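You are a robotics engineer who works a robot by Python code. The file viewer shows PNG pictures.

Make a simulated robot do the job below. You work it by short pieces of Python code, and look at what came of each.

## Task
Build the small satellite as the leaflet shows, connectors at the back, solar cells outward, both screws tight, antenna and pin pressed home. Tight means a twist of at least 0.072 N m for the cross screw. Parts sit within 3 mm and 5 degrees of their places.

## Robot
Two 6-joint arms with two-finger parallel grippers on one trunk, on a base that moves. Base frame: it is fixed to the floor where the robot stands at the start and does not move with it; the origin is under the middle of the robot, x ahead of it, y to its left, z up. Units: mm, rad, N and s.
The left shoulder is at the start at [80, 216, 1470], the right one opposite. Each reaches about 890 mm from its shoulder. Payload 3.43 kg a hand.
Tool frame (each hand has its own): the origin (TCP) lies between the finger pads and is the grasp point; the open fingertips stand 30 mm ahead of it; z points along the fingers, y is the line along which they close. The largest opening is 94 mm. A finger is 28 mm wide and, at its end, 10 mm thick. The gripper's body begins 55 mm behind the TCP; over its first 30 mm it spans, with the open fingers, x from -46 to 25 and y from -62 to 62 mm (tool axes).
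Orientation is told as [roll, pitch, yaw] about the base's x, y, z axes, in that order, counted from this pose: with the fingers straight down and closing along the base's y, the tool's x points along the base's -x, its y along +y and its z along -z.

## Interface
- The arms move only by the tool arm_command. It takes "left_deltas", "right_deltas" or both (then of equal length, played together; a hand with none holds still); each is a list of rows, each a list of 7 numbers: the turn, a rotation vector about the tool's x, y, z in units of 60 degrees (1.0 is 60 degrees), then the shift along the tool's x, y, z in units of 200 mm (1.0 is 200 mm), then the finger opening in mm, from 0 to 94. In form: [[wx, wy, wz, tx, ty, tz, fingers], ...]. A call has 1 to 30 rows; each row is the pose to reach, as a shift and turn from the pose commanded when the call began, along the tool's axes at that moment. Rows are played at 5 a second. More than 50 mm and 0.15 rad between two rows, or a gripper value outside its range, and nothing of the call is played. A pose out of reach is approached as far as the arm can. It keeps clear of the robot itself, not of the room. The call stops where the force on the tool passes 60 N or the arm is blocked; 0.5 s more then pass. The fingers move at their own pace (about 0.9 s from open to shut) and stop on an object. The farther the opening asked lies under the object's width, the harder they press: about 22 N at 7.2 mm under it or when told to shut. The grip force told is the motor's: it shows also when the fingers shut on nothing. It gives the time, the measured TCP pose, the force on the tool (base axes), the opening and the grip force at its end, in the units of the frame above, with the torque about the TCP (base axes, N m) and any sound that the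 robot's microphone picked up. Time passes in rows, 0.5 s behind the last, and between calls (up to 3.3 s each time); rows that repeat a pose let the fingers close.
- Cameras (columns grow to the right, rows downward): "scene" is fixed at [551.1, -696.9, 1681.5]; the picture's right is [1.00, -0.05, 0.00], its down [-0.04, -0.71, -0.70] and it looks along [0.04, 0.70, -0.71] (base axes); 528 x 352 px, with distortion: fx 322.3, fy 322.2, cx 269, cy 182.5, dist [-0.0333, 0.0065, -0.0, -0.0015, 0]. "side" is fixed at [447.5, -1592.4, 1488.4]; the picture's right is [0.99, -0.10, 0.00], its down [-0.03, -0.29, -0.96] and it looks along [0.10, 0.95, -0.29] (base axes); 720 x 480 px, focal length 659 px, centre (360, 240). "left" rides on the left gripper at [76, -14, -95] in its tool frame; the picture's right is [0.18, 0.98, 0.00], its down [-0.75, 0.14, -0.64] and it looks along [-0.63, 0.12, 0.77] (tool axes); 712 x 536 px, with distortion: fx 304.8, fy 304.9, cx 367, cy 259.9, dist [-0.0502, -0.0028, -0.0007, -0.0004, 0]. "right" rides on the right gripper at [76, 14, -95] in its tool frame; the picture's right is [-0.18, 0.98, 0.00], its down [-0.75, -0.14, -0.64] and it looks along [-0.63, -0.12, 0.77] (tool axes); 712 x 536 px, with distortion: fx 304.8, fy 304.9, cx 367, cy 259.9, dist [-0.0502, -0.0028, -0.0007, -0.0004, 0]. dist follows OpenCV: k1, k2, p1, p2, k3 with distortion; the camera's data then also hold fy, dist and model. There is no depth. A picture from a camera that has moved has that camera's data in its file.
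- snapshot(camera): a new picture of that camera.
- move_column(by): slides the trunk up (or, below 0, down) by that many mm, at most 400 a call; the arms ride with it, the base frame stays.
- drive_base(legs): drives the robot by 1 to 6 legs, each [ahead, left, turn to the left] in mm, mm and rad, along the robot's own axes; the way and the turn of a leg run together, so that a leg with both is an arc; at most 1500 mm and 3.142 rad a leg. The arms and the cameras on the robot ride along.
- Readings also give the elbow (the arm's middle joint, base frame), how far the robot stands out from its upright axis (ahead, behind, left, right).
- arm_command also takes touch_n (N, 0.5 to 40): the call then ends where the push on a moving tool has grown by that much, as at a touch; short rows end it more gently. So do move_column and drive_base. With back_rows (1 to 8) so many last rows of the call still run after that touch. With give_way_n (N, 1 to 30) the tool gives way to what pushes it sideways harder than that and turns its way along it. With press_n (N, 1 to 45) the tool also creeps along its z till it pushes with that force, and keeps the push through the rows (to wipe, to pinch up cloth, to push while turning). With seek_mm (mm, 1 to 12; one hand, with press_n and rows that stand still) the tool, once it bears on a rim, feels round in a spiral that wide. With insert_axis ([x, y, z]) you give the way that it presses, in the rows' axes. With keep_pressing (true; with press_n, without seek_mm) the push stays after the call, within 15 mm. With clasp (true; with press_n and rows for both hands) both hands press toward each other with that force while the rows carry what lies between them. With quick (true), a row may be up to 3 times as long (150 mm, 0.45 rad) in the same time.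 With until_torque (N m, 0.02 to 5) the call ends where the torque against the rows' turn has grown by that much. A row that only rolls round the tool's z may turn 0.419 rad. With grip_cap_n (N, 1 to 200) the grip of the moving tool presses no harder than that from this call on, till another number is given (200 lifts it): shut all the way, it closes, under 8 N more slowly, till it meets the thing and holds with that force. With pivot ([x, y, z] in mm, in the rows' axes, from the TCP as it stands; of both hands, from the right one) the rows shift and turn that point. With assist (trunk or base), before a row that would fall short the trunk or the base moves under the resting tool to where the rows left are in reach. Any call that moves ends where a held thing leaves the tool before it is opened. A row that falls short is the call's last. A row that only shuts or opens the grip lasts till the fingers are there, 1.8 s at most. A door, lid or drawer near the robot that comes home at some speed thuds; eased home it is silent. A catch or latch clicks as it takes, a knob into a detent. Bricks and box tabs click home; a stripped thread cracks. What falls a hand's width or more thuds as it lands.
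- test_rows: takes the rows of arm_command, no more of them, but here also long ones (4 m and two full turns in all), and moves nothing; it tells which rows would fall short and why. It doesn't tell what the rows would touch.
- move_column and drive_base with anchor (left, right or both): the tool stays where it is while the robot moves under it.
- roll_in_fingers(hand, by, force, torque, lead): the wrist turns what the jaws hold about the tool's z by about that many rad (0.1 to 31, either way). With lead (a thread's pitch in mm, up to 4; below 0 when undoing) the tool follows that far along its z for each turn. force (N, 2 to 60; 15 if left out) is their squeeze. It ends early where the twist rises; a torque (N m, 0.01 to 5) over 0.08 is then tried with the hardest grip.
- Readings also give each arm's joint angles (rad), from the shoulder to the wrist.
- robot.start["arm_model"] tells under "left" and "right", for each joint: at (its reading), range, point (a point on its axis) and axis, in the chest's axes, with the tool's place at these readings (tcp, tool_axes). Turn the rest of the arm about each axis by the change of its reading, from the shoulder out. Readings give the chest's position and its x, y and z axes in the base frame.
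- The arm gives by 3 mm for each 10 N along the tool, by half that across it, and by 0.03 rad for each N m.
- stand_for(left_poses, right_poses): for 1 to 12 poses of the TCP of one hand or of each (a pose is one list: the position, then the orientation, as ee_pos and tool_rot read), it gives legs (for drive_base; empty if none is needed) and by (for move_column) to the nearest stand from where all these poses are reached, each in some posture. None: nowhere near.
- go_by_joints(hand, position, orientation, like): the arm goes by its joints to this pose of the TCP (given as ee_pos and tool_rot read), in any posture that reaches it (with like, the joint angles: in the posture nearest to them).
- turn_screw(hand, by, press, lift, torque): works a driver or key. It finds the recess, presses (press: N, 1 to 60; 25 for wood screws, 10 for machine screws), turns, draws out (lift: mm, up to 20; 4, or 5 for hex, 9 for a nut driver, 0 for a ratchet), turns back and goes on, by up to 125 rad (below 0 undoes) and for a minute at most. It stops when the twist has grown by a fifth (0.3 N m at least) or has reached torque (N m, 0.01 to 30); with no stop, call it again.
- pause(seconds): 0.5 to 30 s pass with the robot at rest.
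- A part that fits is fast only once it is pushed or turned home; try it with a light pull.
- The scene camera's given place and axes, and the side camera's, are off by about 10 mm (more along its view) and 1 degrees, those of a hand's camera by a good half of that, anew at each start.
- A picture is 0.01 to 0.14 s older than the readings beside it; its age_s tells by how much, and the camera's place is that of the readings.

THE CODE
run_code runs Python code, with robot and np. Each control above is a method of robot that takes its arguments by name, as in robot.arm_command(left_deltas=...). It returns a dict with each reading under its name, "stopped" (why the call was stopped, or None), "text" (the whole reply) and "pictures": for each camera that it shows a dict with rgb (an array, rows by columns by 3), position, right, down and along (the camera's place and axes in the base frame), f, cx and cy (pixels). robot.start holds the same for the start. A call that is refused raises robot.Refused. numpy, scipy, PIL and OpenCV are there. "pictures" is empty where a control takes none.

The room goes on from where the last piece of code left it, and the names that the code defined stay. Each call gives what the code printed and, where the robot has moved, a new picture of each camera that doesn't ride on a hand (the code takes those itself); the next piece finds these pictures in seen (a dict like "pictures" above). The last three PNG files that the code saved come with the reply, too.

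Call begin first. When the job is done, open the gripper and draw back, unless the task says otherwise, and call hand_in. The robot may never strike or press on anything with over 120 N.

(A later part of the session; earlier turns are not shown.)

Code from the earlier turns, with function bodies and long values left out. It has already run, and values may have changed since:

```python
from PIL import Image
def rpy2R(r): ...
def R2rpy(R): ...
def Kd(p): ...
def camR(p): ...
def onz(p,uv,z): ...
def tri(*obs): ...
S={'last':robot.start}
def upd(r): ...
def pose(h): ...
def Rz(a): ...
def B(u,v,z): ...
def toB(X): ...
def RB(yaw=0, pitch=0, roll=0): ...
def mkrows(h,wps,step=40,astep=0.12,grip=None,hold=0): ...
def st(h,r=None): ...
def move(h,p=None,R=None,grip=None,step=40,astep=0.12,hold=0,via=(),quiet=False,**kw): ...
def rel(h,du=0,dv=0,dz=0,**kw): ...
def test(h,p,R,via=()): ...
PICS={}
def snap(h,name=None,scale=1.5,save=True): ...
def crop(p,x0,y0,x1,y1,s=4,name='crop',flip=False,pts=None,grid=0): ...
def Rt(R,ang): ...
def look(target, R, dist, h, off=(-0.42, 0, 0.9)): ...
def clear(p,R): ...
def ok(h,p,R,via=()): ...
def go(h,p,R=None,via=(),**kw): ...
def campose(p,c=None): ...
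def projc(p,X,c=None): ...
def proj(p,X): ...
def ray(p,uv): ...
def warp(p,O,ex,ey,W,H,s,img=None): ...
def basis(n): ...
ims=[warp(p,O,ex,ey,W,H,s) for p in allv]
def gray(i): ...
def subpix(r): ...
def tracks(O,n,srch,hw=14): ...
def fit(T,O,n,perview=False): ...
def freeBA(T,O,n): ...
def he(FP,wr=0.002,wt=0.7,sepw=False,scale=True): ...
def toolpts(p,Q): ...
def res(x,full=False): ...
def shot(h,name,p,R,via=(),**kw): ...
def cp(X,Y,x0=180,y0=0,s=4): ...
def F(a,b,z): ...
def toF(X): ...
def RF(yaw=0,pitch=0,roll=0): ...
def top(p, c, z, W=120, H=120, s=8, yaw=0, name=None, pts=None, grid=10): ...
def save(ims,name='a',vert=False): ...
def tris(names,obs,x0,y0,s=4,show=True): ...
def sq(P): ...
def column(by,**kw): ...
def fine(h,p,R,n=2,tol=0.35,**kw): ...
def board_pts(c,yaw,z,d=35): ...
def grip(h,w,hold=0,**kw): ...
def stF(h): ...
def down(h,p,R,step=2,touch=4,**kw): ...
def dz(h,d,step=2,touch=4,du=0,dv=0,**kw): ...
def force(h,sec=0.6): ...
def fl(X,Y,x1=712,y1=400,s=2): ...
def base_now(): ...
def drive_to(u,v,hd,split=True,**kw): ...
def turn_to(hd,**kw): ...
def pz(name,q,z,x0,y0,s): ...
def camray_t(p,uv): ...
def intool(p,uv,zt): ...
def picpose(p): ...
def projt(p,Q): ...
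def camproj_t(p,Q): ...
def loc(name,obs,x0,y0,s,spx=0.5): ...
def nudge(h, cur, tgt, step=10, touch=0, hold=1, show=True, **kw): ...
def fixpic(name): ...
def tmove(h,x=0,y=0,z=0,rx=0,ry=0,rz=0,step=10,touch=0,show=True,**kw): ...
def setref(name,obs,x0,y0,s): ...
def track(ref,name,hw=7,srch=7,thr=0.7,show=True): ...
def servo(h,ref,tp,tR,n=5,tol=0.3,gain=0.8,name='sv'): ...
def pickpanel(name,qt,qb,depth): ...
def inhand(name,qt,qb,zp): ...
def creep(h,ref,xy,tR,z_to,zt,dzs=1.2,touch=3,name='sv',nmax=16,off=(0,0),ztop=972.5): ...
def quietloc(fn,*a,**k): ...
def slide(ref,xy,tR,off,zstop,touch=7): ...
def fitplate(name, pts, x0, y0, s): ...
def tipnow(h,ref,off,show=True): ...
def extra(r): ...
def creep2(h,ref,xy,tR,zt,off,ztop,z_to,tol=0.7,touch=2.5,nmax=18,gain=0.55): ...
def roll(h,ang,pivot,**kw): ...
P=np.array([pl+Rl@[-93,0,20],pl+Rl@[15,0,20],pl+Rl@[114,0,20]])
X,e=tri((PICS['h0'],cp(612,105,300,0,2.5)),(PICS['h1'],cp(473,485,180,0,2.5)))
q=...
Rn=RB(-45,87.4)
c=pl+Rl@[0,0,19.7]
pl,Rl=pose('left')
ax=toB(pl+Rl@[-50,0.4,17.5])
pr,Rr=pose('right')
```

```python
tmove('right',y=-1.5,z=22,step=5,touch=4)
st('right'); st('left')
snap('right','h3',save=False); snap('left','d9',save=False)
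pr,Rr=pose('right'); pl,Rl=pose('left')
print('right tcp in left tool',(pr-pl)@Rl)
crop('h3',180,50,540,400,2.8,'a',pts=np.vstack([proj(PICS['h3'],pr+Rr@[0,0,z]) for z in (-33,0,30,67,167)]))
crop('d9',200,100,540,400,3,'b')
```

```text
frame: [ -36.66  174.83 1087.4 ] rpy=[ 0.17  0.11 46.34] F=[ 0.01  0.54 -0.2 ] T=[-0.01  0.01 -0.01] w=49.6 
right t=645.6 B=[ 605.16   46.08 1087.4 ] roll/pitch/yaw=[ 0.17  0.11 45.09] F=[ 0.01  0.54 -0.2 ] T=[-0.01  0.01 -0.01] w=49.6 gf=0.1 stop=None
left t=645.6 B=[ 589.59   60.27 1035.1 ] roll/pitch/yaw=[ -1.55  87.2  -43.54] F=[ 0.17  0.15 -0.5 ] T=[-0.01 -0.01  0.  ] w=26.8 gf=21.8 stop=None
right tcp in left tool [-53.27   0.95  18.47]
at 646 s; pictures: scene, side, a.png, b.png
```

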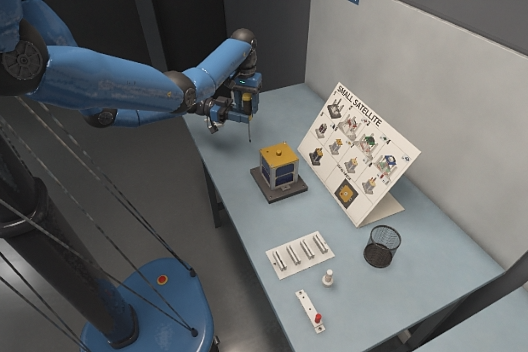

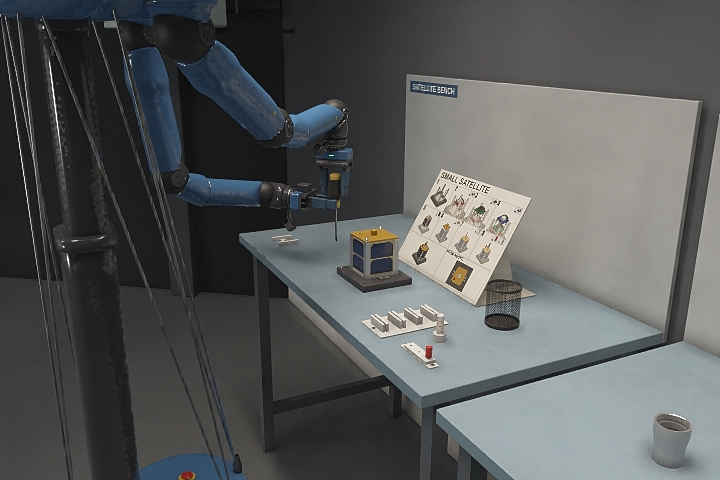

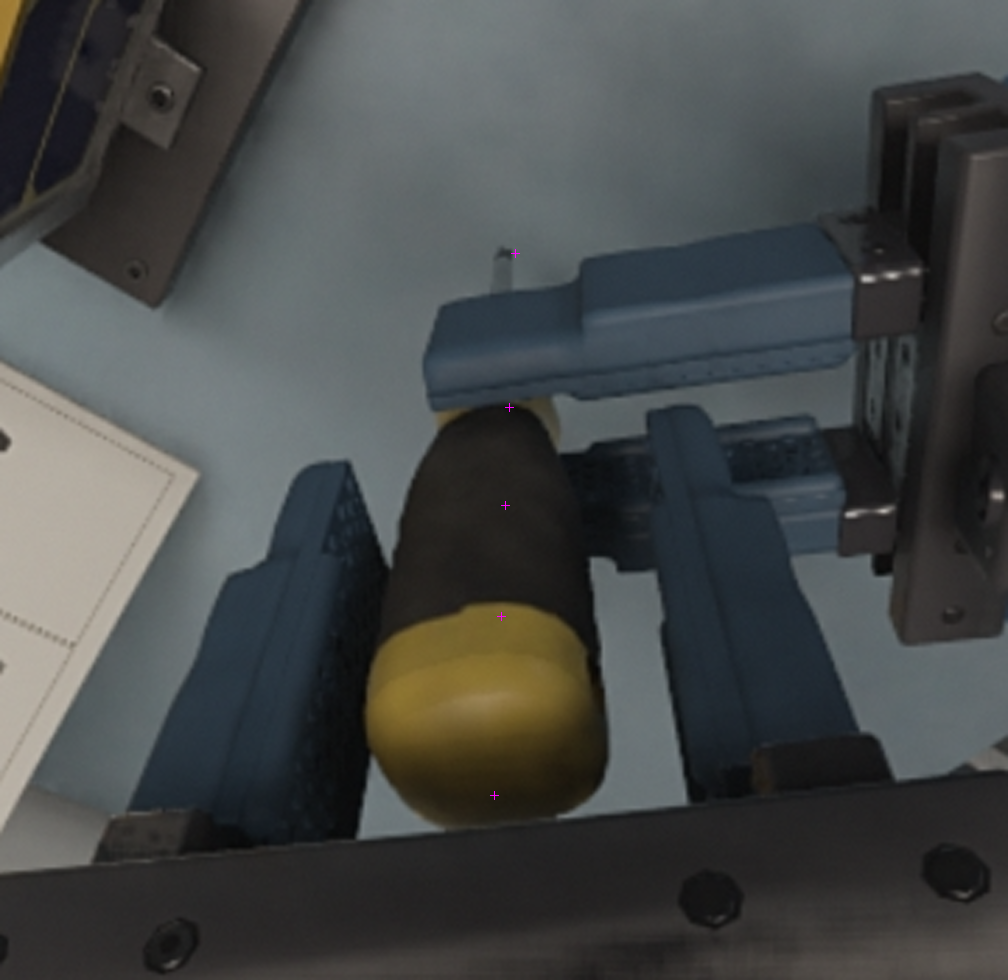

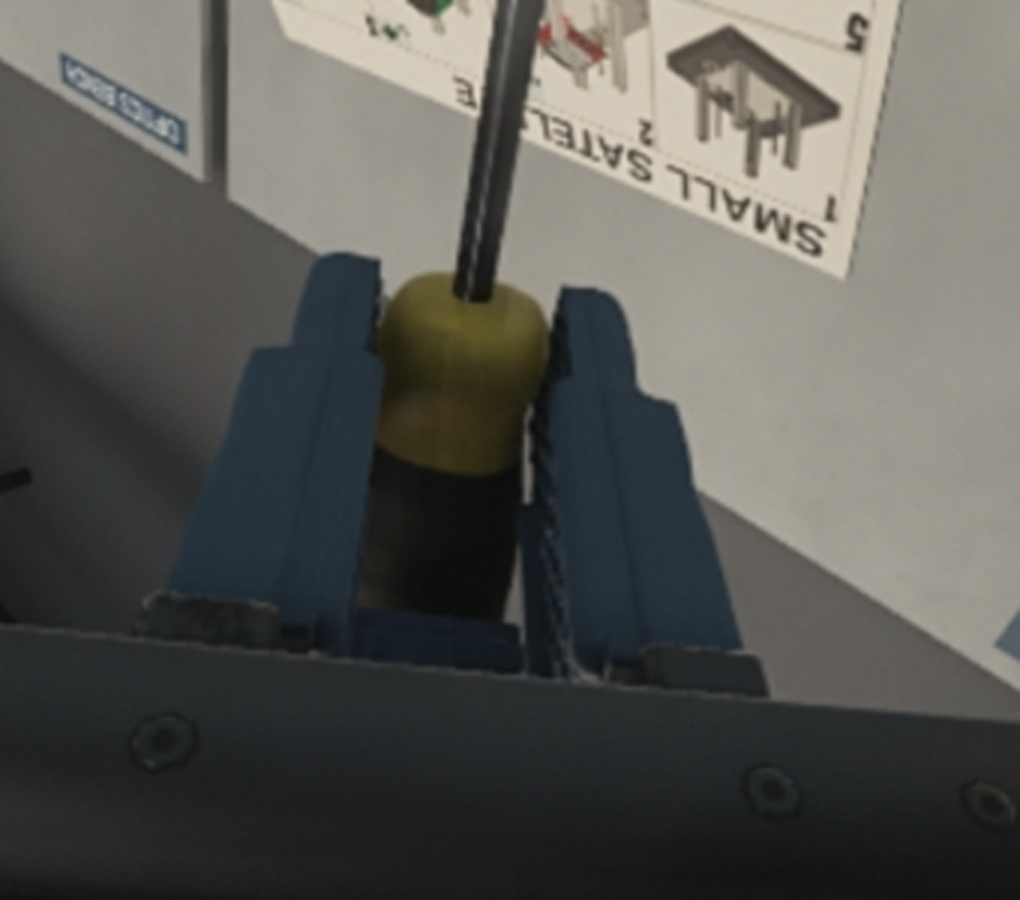

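```python
tmove('right',y=-1.0,step=5)
grip('right',0,hold=2); st('left')
force('right'); st('left')
snap('right','h4',save=False)
pr,Rr=pose('right'); pl,Rl=pose('left')
print('right tcp in left tool',(pr-pl)@Rl)
crop('h4',180,50,540,400,2.8,'a',pts=np.vstack([proj(PICS['h4'],pr+Rr@[0,0,z]) for z in (-33,0,30,67,167)]))
```

```text
frame: [ -37.02  173.89 1087.2 ] rpy=[ 0.17  0.17 46.34] F=[ 0.16 -0.39  0.1 ] T=[ 0.03 -0.    0.01] w=49.6 
right t=647.5 B=[ 604.95   45.31 1087.4 ] roll/pitch/yaw=[ 0.11  0.06 45.49] F=[ 0.59 -1.97 -0.7 ] T=[-0.05 -0.08  0.28] w=30.8 gf=22.3 stop=None
left t=647.5 B=[ 589.07   60.59 1035.4 ] roll/pitch/yaw=[ -2.35  87.32 -43.09] F=[-0.95  1.36 -0.2 ] T=[-0.06  0.02 -0.29] w=26.8 gf=22.6 stop=None
   frame: [ -36.85  174.04 1087.3 ] rpy=[ 0.11  0.06 46.74] F=[ 1.33 -2.28  0.1 ] T=[-0.08 -0.06  0.27] w=30.8 
left t=648.1 B=[ 588.98   60.63 1035.3 ] roll/pitch/yaw=[ -2.58  87.38 -43.03] F=[-0.87  2.09  0.  ] T=[-0.05  0.02 -0.26] w=26.8 gf=22.2 stop=None
right tcp in left tool [-52.96   0.59  19.72]
at 648 s; pictures: scene, side, a.png
```

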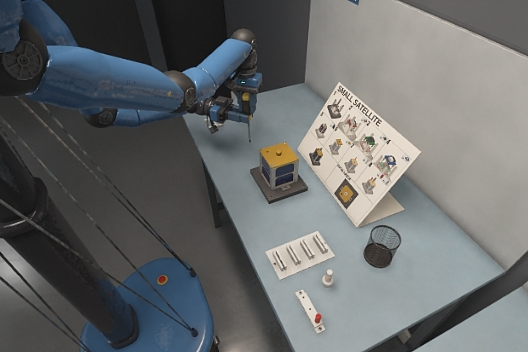

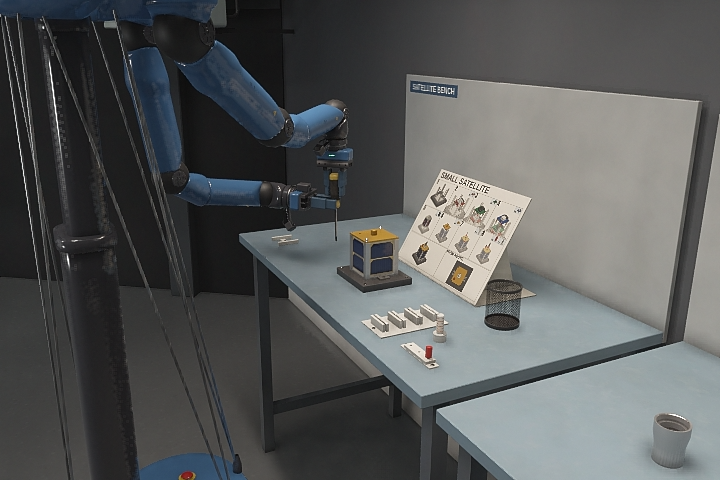

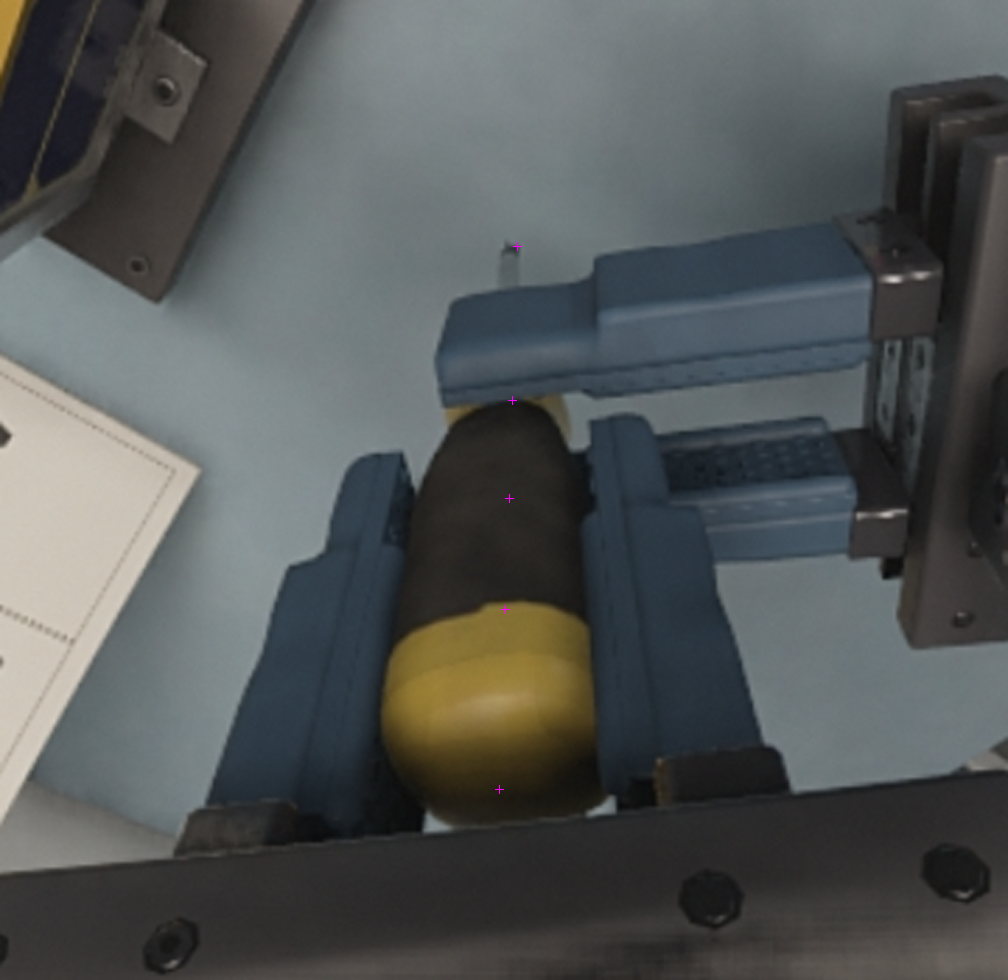

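```python
for i in range(3):
    tmove('right',rz=-2.5,show=False); upd(robot.pause(seconds=0.5)); st('right')
    if S['last']['right_wrist_torque'][2]<0.08: break
HAND=(pose('left'),pose('right'))
grip('left',55,hold=1); st('right')
tmove('left',z=-60,step=15)
st('right')
snap('right','h5',save=False); snap('left','d10',save=False)
pr,Rr=pose('right')
crop('h5',180,50,540,400,2.8,'a',pts=np.vstack([proj(PICS['h5'],pr+Rr@[0,0,z]) for z in (-33,0,30,67,167)]))
crop('d10',100,0,640,400,2,'b',pts=np.vstack([proj(PICS['d10'],pr+Rr@[0,0,z]) for z in (-33,0,30,67,167)]))
```

```text
right t=649.3 B=[ 604.78   45.16 1087.1 ] roll/pitch/yaw=[-0.11  0.17 46.93] F=[ 3.62  0.13 -0.7 ] T=[ 0.01 -0.08 -0.29] w=29.9 gf=22.2 stop=None
left t=650.2 B=[ 592.17   58.67 1033.9 ] roll/pitch/yaw=[  0.    87.55 -44.92] F=[-0.51 -0.44 -0.8 ] T=[0. 0. 0.] w=54.9 gf=0.1 stop=None
right t=650.2 B=[ 605.21   46.72 1087.  ] roll/pitch/yaw=[ 0.11  0.11 47.5 ] F=[ 0.7 -0.4  0.6] T=[0.   0.01 0.01] w=30.4 gf=21.7 stop=None
   frame: [ -94.64  229.03 1036.4 ] rpy=[  0.34  87.43 -44.01] F=[0.17 0.15 0.  ] T=[0.01 0.03 0.  ] w=54.9 
right t=651.6 B=[ 605.32   46.99 1086.6 ] roll/pitch/yaw=[ 0.    0.11 47.5 ] F=[ 0.12  0.82 -0.3 ] T=[ 0.01 -0.01  0.03] w=30.4 gf=22.7 stop=None
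at 652 s; pictures: scene, side, a.png, b.png
```

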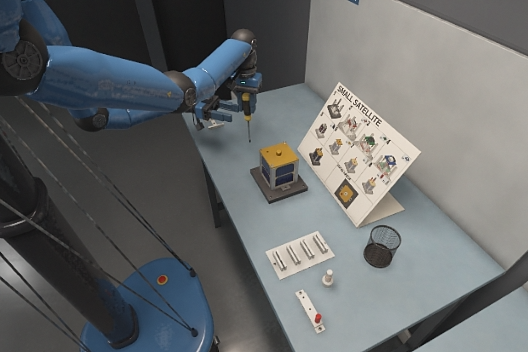

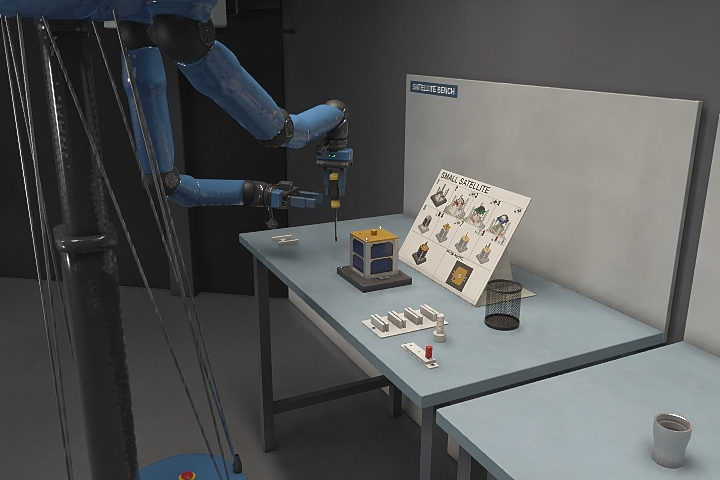

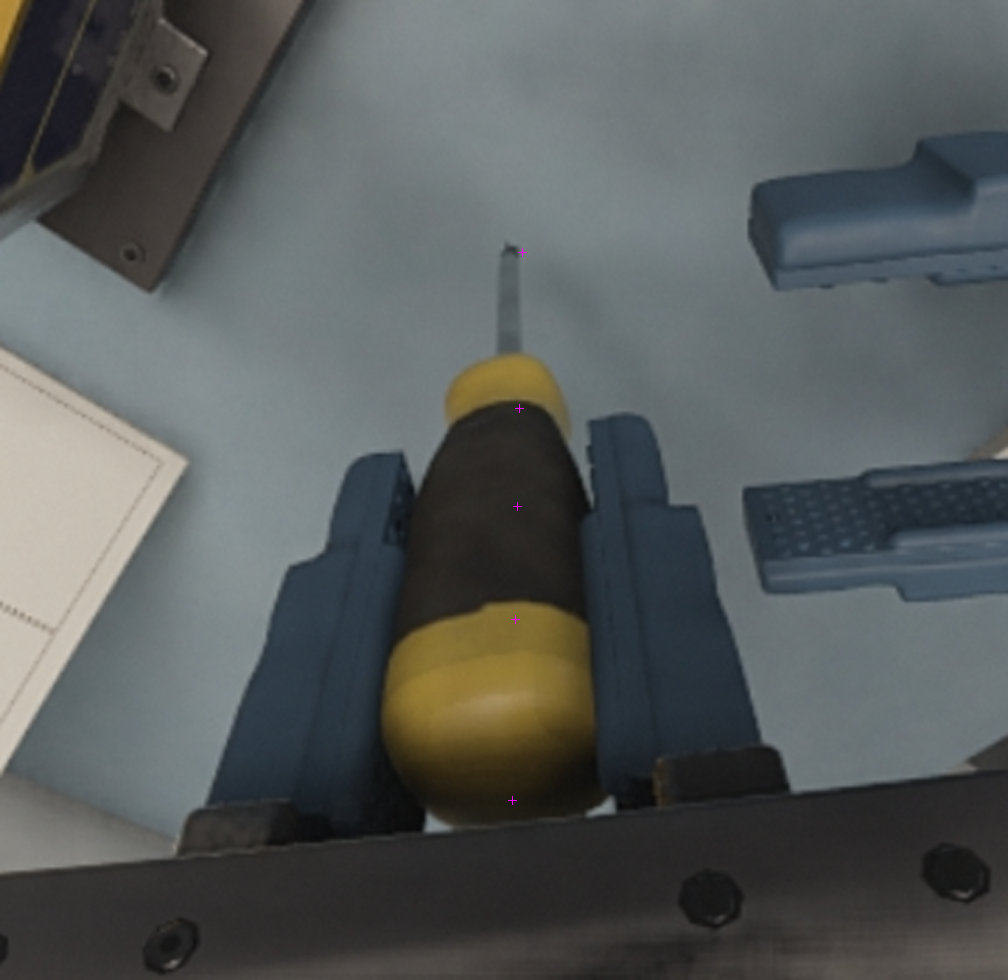

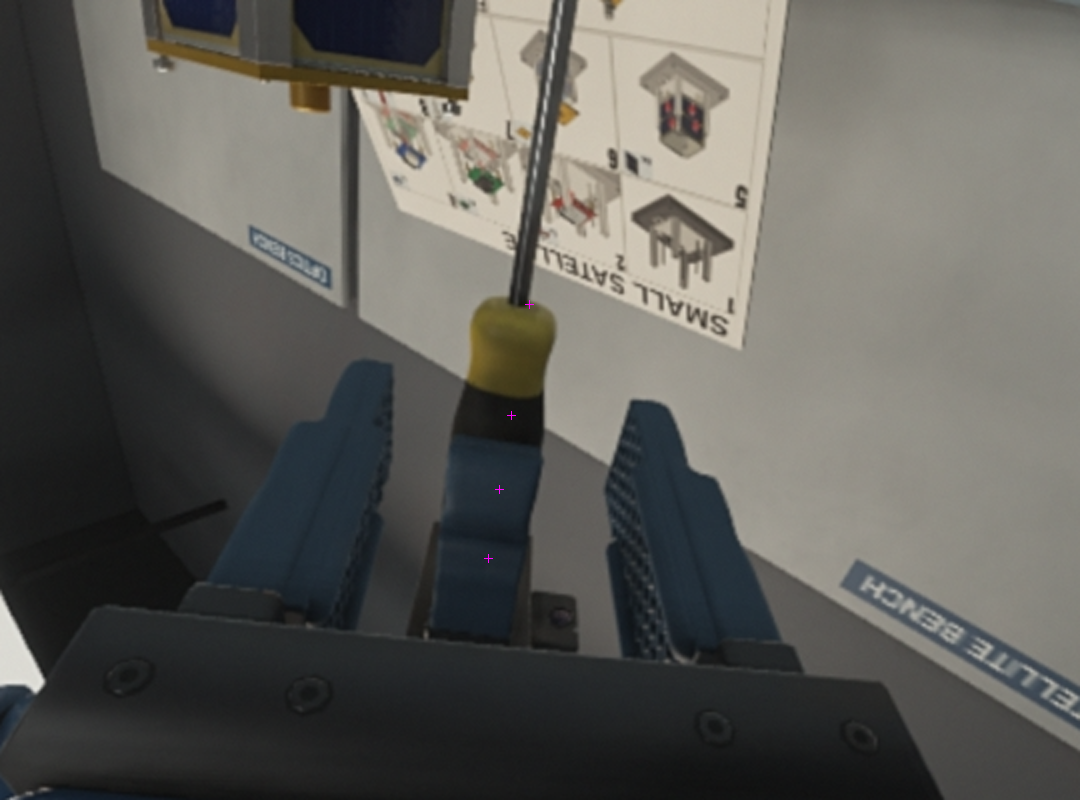

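```python
go('left',B(550,150,1020),RB(-62,55),grip=94,step=25)
go('right',B(606,46,1160),RB(45),step=20)
TP=[]
for i,y in enumerate((45,-45,-105,105)):
    go('right',B(606,46,1160),RB(y),astep=0.14,quiet=True,hold=1); upd(robot.pause(seconds=0.6)); st('right')
    snap('left','t%d'%i,save=False); snap('right','tr%d'%i,save=False); TP.append((pose('right'),picpose('tr%d'%i)))
pr,Rr=pose('right'); q=proj(PICS['t3'],pr+Rr@[0,0,167])[0]; print(q)
x0,y0=int(q[0])-30,int(q[1])-30
ims=[]
for i in range(4):
    crop('t%d'%i,x0,y0,x0+60,y0+170,5,'a'); ims.append(np.array(Image.open('a.png')))
Image.fromarray(np.hstack(ims)).save('a.png'); print(x0,y0)
crop('t3',0,0,712,536,1.4,'b')
```

```text
left t=653.1 B=[ 550.38  149.8  1018.6 ] roll/pitch/yaw=[ -0.46  55.18 -61.42] F=[-1.13  0.14  0.  ] T=[-0.02 -0.    0.01] w=93.6 gf=0.0 stop=None
    ["left joints allow a turn about the tool's z of: [1.396, -4.363]"]
right t=654.4 B=[ 605.4    47.18 1161.7 ] roll/pitch/yaw=[-0.11 -0.06 45.03] F=[-0.45 -0.03 -1.1 ] T=[ 0.02 -0.01 -0.05] w=30.4 gf=21.8 stop=None
    ["right joints allow a turn about the tool's z of: [3.142, -2.793]"]
right t=655.4 B=[ 608.36   44.12 1159.3 ] roll/pitch/yaw=[-0.11 -0.06 45.03] F=[ 0.42 -0.28 -1.5 ] T=[ 0.03 -0.    0.02] w=30.4 gf=22.3 stop=None
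right t=658.8 B=[ 604.11   45.11 1159.1 ] roll/pitch/yaw=[  0.17  -0.4  -45.03] F=[ 0.09 -0.58 -1.2 ] T=[-0.04 -0.01  0.01] w=30.4 gf=21.8 stop=None
right t=661.4 B=[ 606.08   46.47 1159.6 ] roll/pitch/yaw=[  -0.06    0.34 -104.79] F=[ 0.26  0.11 -1.2 ] T=[-0.03  0.01 -0.02] w=30.5 gf=22.5 stop=None
Traceback (most recent call last):
  File "code108", line 6, in <module>
    go('right',B(606,46,1160),RB(y),astep=0.14,quiet=True,hold=1); upd(robot.pause(seconds=0.6)); st('right')
    ~~^^^^^^^^^^^^^^^^^^^^^^^^^^^^^^^^^^^^^^^^^^^^^^^^^^^^^^^^^^^
  File "code10", line 8, in go
    if not o: raise RuntimeError(t)
              ^^^^^^^^^^^^^^^^^^^^^
RuntimeError: right hand would fall short: row 3, 4, 5, 6, 7, 8, 9, 10, 11 (row 3: joint 6 at its end (1 is at the shoulder); short by 1.0 mm and 0.192 rad; another posture of the arm reaches the last pose; with assist the robot looks for a place from which the rows are in reach)
at 661 s; pictures: scene, side
```

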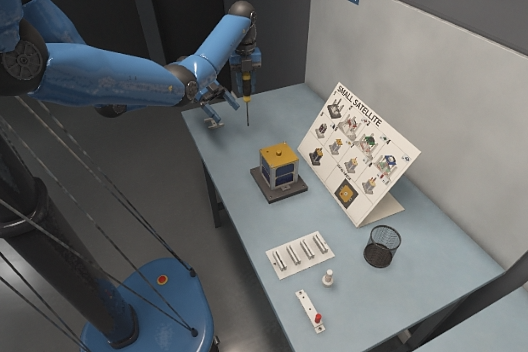

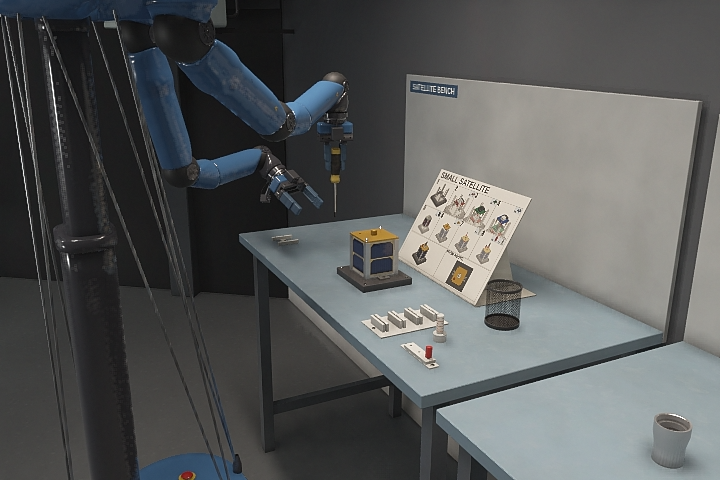

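```python
go('right',B(606,46,1160),RB(0),astep=0.14,quiet=True)
go('right',B(606,46,1160),RB(105),astep=0.14,quiet=True,hold=1); upd(robot.pause(seconds=0.6)); st('right')
i=3; snap('left','t%d'%i,save=False); snap('right','tr%d'%i,save=False); TP.append((pose('right'),picpose('tr%d'%i)))
pr,Rr=pose('right'); q=proj(PICS['t3'],pr+Rr@[0,0,167])[0]; print(q)
x0,y0=int(q[0])-25,int(q[1])-25
ims=[]
for i in range(4):
    crop('t%d'%i,x0,y0,x0+50,y0+160,6,'a'); ims.append(np.array(Image.open('a.png')))
Image.fromarray(np.hstack(ims)).save('a.png'); print(x0,y0)
crop('t3',0,0,712,536,1.4,'b')
```

```text
right t=668.3 B=[ 605.15   46.85 1159.4 ] roll/pitch/yaw=[  0.06  -0.29 104.79] F=[-0.41  0.06 -1.4 ] T=[-0.02 -0.03 -0.01] w=30.5 gf=22.4 stop=None
[344.65 207.58]
319 182
at 668 s; pictures: scene, side, a.png, b.png
```

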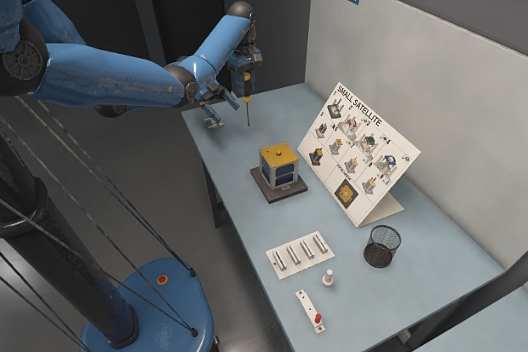

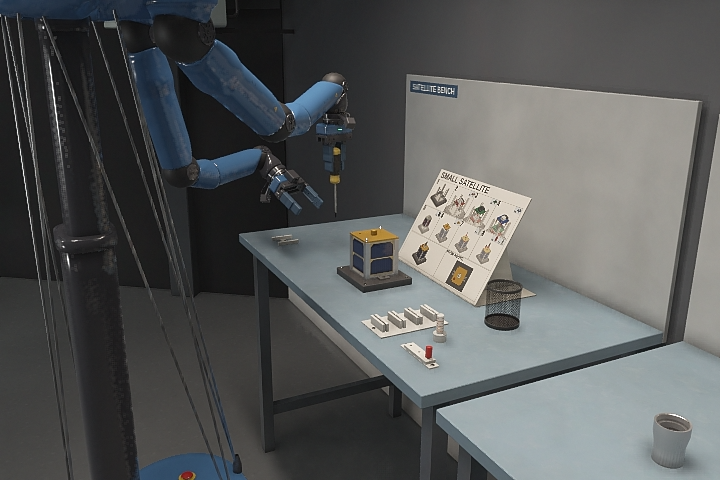

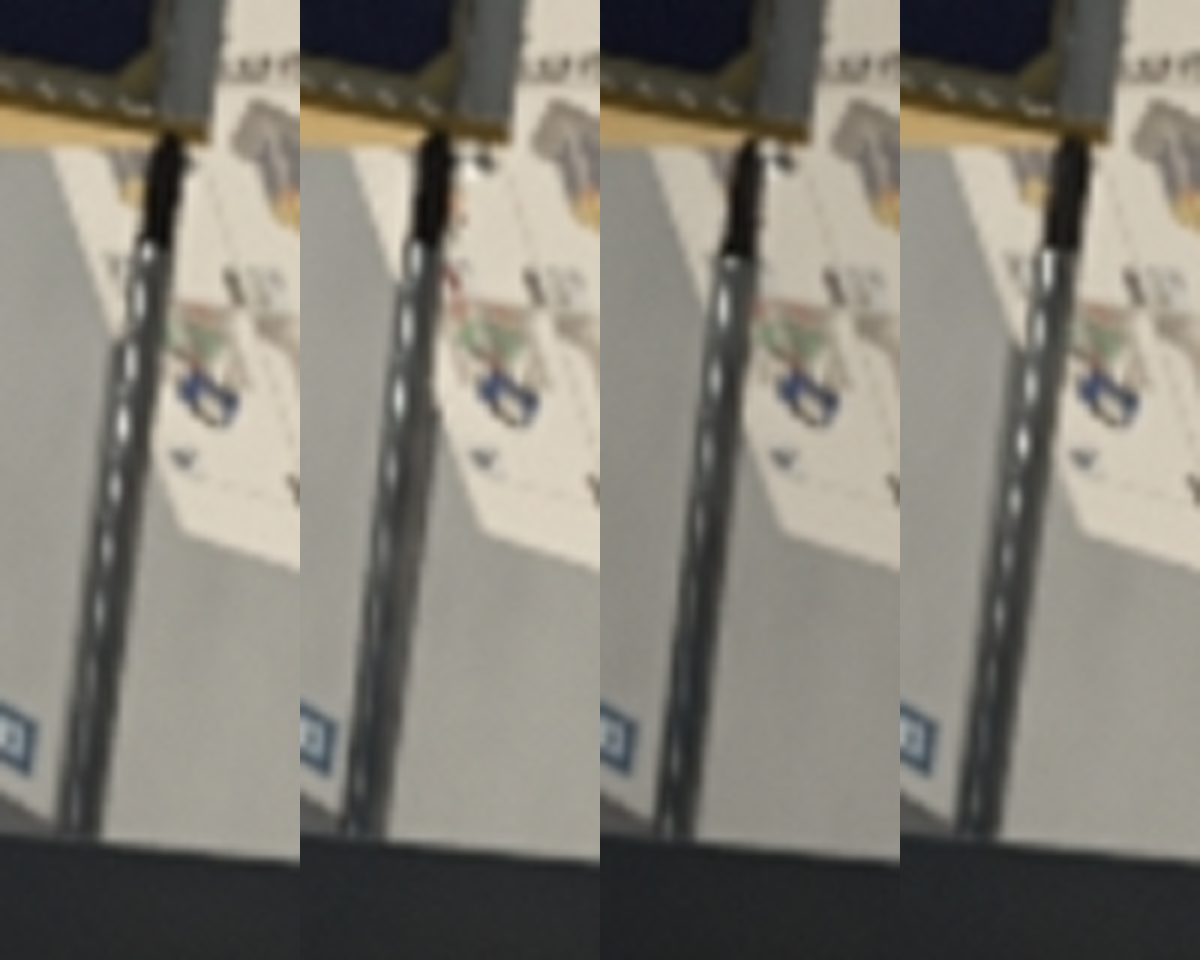

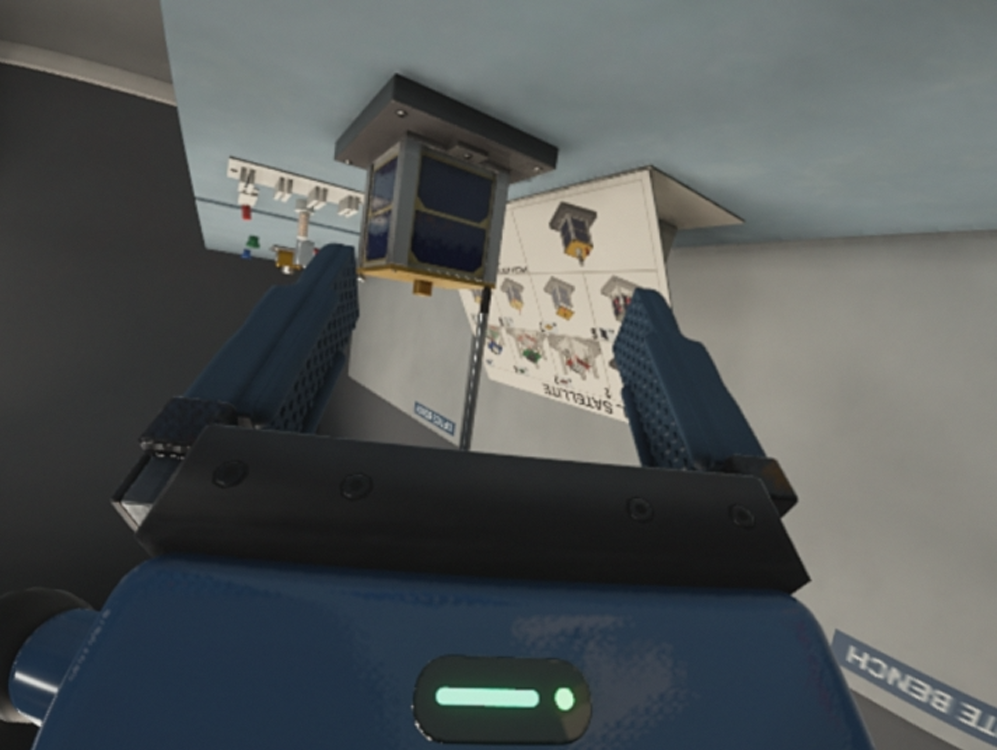

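```python
from scipy.optimize import least_squares
obs=[(170,133),(138,130),(152,138),(174,135)]
for z in (165,168,171): print(intool('h5',cp(510,243,180,50,2.8),z))
def res(x):
    r=[]
    for i,q in enumerate(obs):
        for (p,R) in TP[i]:
            r+=list(proj(PICS['t3'],p+R@x[:3])[0]+x[3:5]-cp(*q,x0,y0,6))
    return np.r_[r,0.3*x[3],1*x[4]]
s=least_squares(res,[0,0,167,0,0]); print(s.x,np.round(s.fun,1))
for nm,(a,b) in dict(BL=(44.3,44.3),FR=(-44.3,-44.3)).items():
    print(nm,toB(F(a,b,1160)))
    for y in (-60,0,60):
        o,t=ok('right',F(a,b,1162),RB(y),via=[(B(650,0,1170),RB(20))]); print(y,o,t[:110])
crop('tr3',320,100,400,180,10,'a',pts=camproj_t(PICS['tr3'],[[0,0,168]]))
```

```text
[  2.39  -1.55 165.  ]
[  1.47  -1.78 168.  ]
[  0.55  -2.01 171.  ]
[  0.31  -1.91 170.21  -0.34  -0.04] [ 0.3  0.5 -0.6  0.4 -0.7 -0.9  1.2  0.5 -0.4 -1.2  0.2  0.4 -0.5 -0.2  0.6  0.5 -0.1 -0. ]
BL [ 683.26  -86.18 1160.  ]
-60 True every row is in reach
0 True every row is in reach
60 True every row is in reach
FR [ 592.74 -172.82 1160.  ]
-60 False right hand would fall short: row 9, 10, 11, 12 (row 9: joint 5 at its end (1 is at the shoulder); short by 32.
0 False right hand would fall short: row 7, 8 (row 7: joint 5 at its end (1 is at the shoulder); short by 33.0 mm and 
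60 False right hand would fall short: row 7, 8, 9 (row 7: joint 5 at its end (1 is at the shoulder); short by 4.0 mm an
at 668 s; pictures: scene, side, a.png
```

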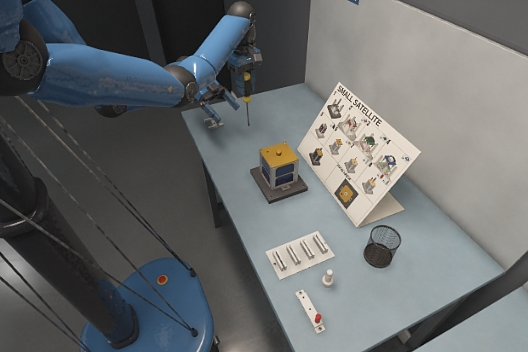

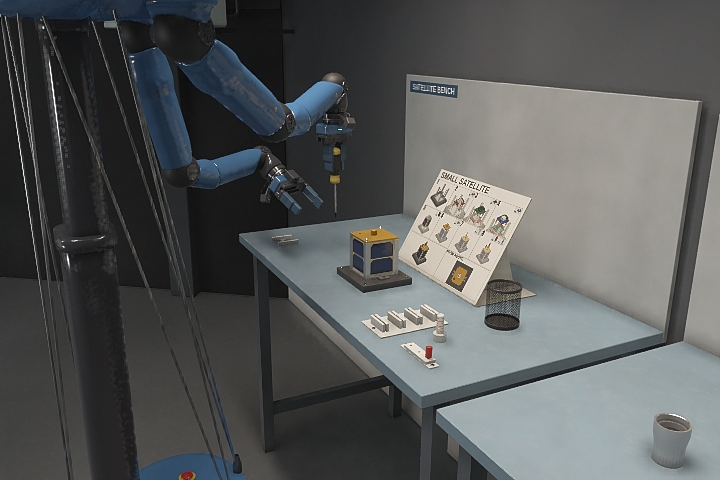

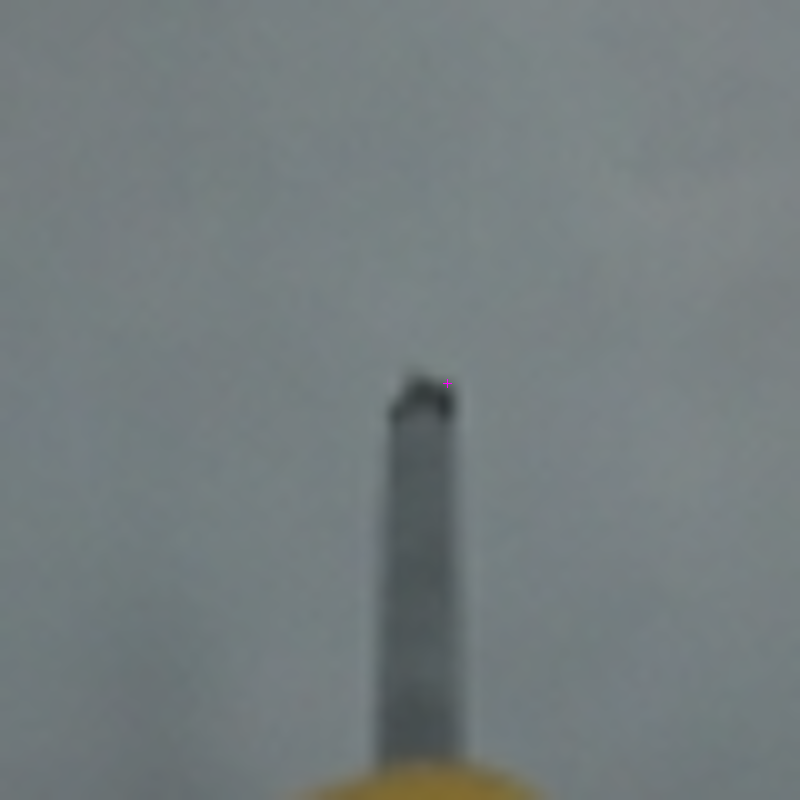

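```python
TIP=np.array([0,-1.9,170.])
def tipgo(P,R,**kw): return go('right',P-R@TIP,R,**kw)
tipgo(F(44.3,44.3,1003),RB(0),via=[(B(640,-10,1175),RB(50))],step=20,hold=1)
go('left',B(660,5,1024),RB(-80,52),step=25,hold=1)
upd(robot.pause(seconds=0.6))
def two(tag,a,b,z=983,w=30,s=8):
    snap('left',tag+'l',save=False); snap('right',tag+'r',save=False)
    ims=[];org=[]
    for c in 'lr':
        q=proj(PICS[tag+c],F(a,b,z+5))[0]; x0,y0=int(q[0])-w,int(q[1])-w*3//2; org.append((x0,y0))
        crop(tag+c,x0,y0,x0+2*w,y0+3*w,s,'a'); ims.append(np.array(Image.open('a.png')))
    Image.fromarray(np.hstack(ims)).save('a.png'); print('org',org,'width',2*w*s)
    pr,Rr=pose('right'); print('tip by reading',toF(pr+Rr@TIP))
    return org
org=two('u0',44.3,44.3)
crop('u0l',0,0,712,536,1.4,'b')
```

```text
right t=672.5 B=[ 682.31  -82.93 1173.1 ] roll/pitch/yaw=[0.29 0.06 0.11] F=[ 0.2 -0.3 -0.3] T=[ 0.03 -0.01 -0.01] w=30.5 gf=21.6 stop=None
    ["right joints allow a turn about the tool's z of: [2.618, -3.316]"]
left t=675.1 B=[ 659.41    5.51 1024.3 ] roll/pitch/yaw=[ -0.4   51.62 -79.64] F=[-0.52 -0.22  0.  ] T=[ 0.    0.01 -0.02] w=93.6 gf=0.1 stop=None
    ["left joints allow a turn about the tool's z of: [1.396, -4.538]"]
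org [(331, 158), (328, 87)] width 480
tip by reading [  43.62   46.31 1002.89]
at 676 s; pictures: scene, side, a.png, b.png
```

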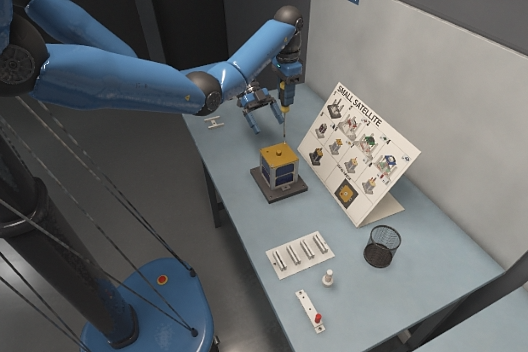

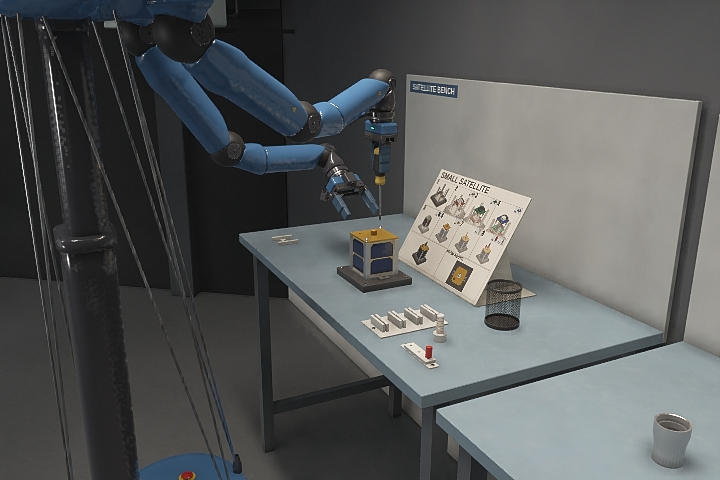

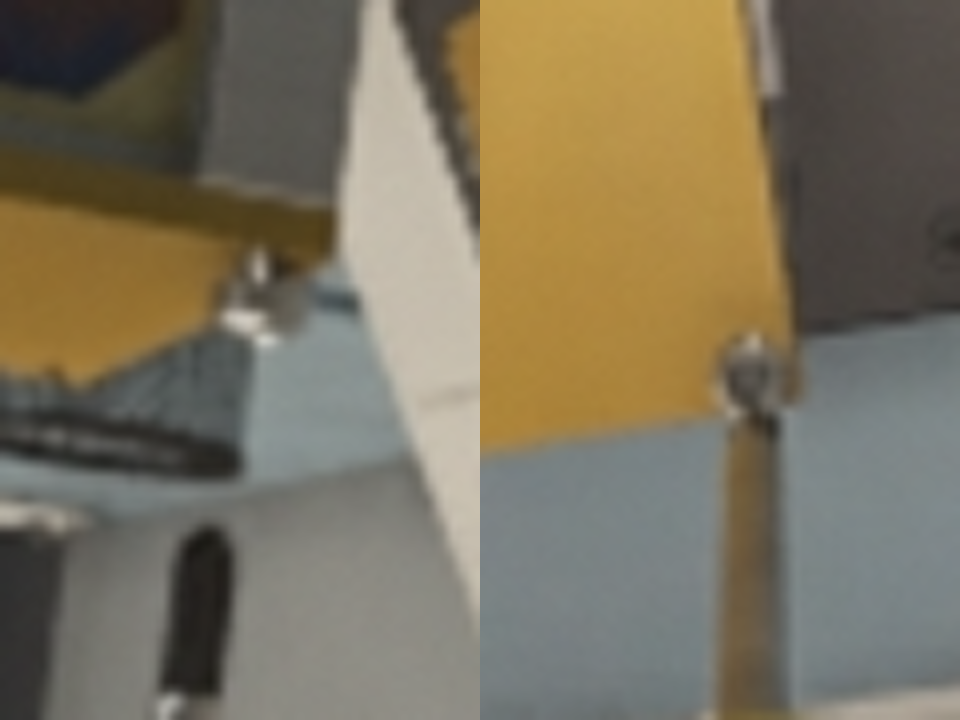

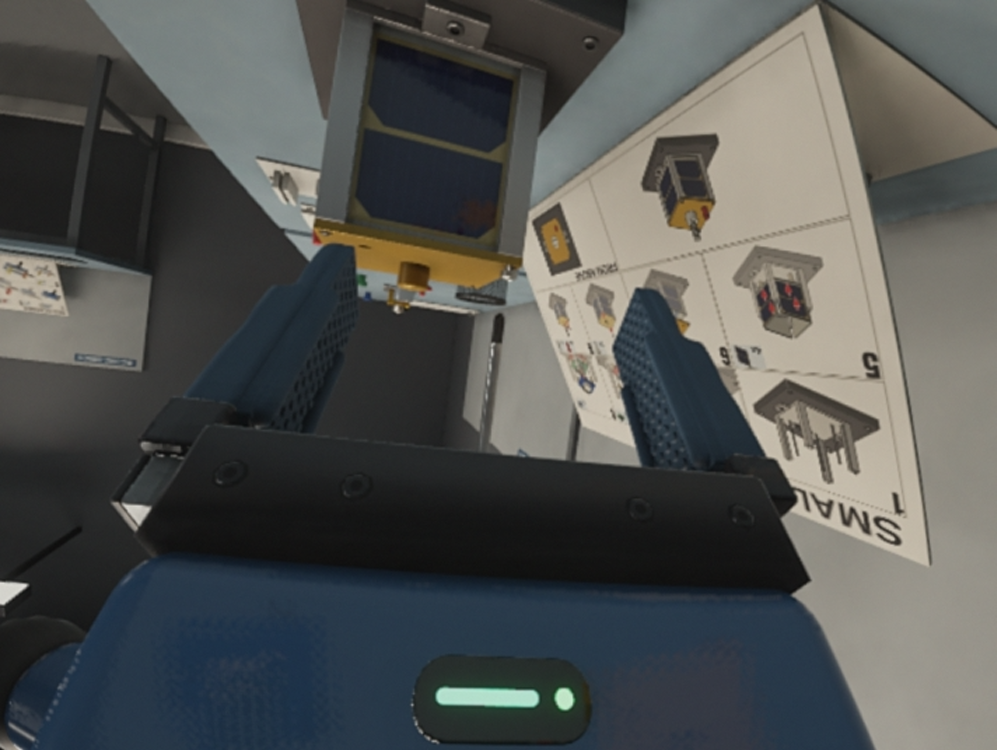

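```python
def rel(tag,org,hl,hr,tl,tr,s=8,W=480):
    out=[]
    for l,r in((hl,hr),(tl,tr)):
        X,e=tri((PICS[tag+'l'],cp(*l,*org[0],s)),(PICS[tag+'r'],cp(r[0]-W,r[1],*org[1],s))); out.append(toF(X)); print(toF(X),e)
    print('tip - head',out[1]-out[0]); return out[1]-out[0]
d=rel('u0',org,(257,328),(748,375),(208,524),(755,410))
```

```text
[ 45.55  46.38 985.11] [1.1, 1.1]
[  43.41   47.57 1003.37] [1.5, 1.5]
tip - head [-2.14  1.2  18.26]
at 676 s; pictures: none, as the robot has not moved
```

```python
dz('right',-12,step=4,touch=3,du=2.1,dv=-1.2)
upd(robot.pause(seconds=0.6))
org=two('u1',44.3,44.3)
```

```text
frame: [  45.79   45.7  1161.5 ] rpy=[0.29 0.06 1.36] F=[-0.14 -0.59  0.  ] T=[ 0.01 -0.01 -0.01] w=30.5 
org [(331, 158), (332, 89)] width 480
tip by reading [ 45.89  44.69 991.49]
at 678 s; pictures: scene, side, a.png
```

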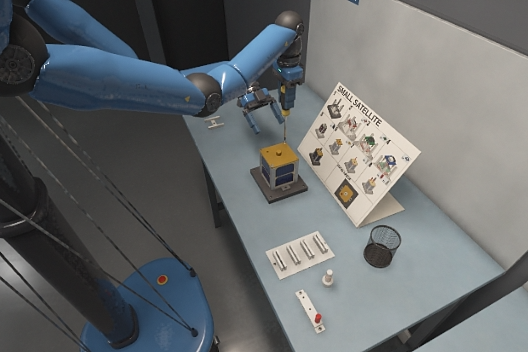

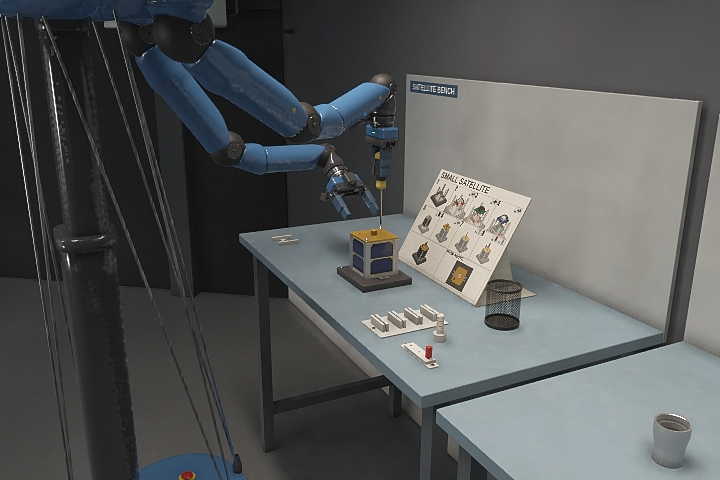

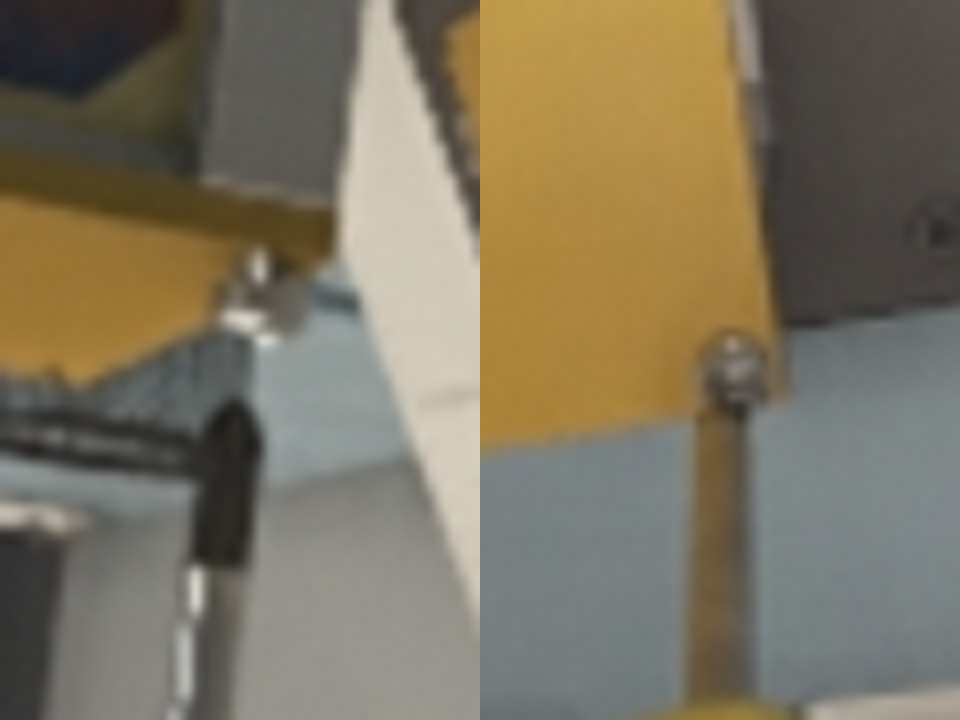

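```python
d=rel('u1',org,(257,330),(733,368),(237,398),(724,388))
p,R=pose('right')
r=upd(robot.arm_command(right_deltas=[[0,0,0,*(R.T@B(-d[0],-d[1],0)/200),0]]*2))
upd(robot.pause(seconds=0.6))
org=two('u2',44.3,44.3)
```

```text
[ 45.01  45.   984.85] [0.2, 0.2]
[ 44.63  44.01 991.15] [0.6, 0.6]
tip - head [-0.38 -0.99  6.3 ]
org [(331, 158), (329, 90)] width 480
tip by reading [ 45.42  45.41 990.89]
at 679 s; pictures: scene, side, a.png
```

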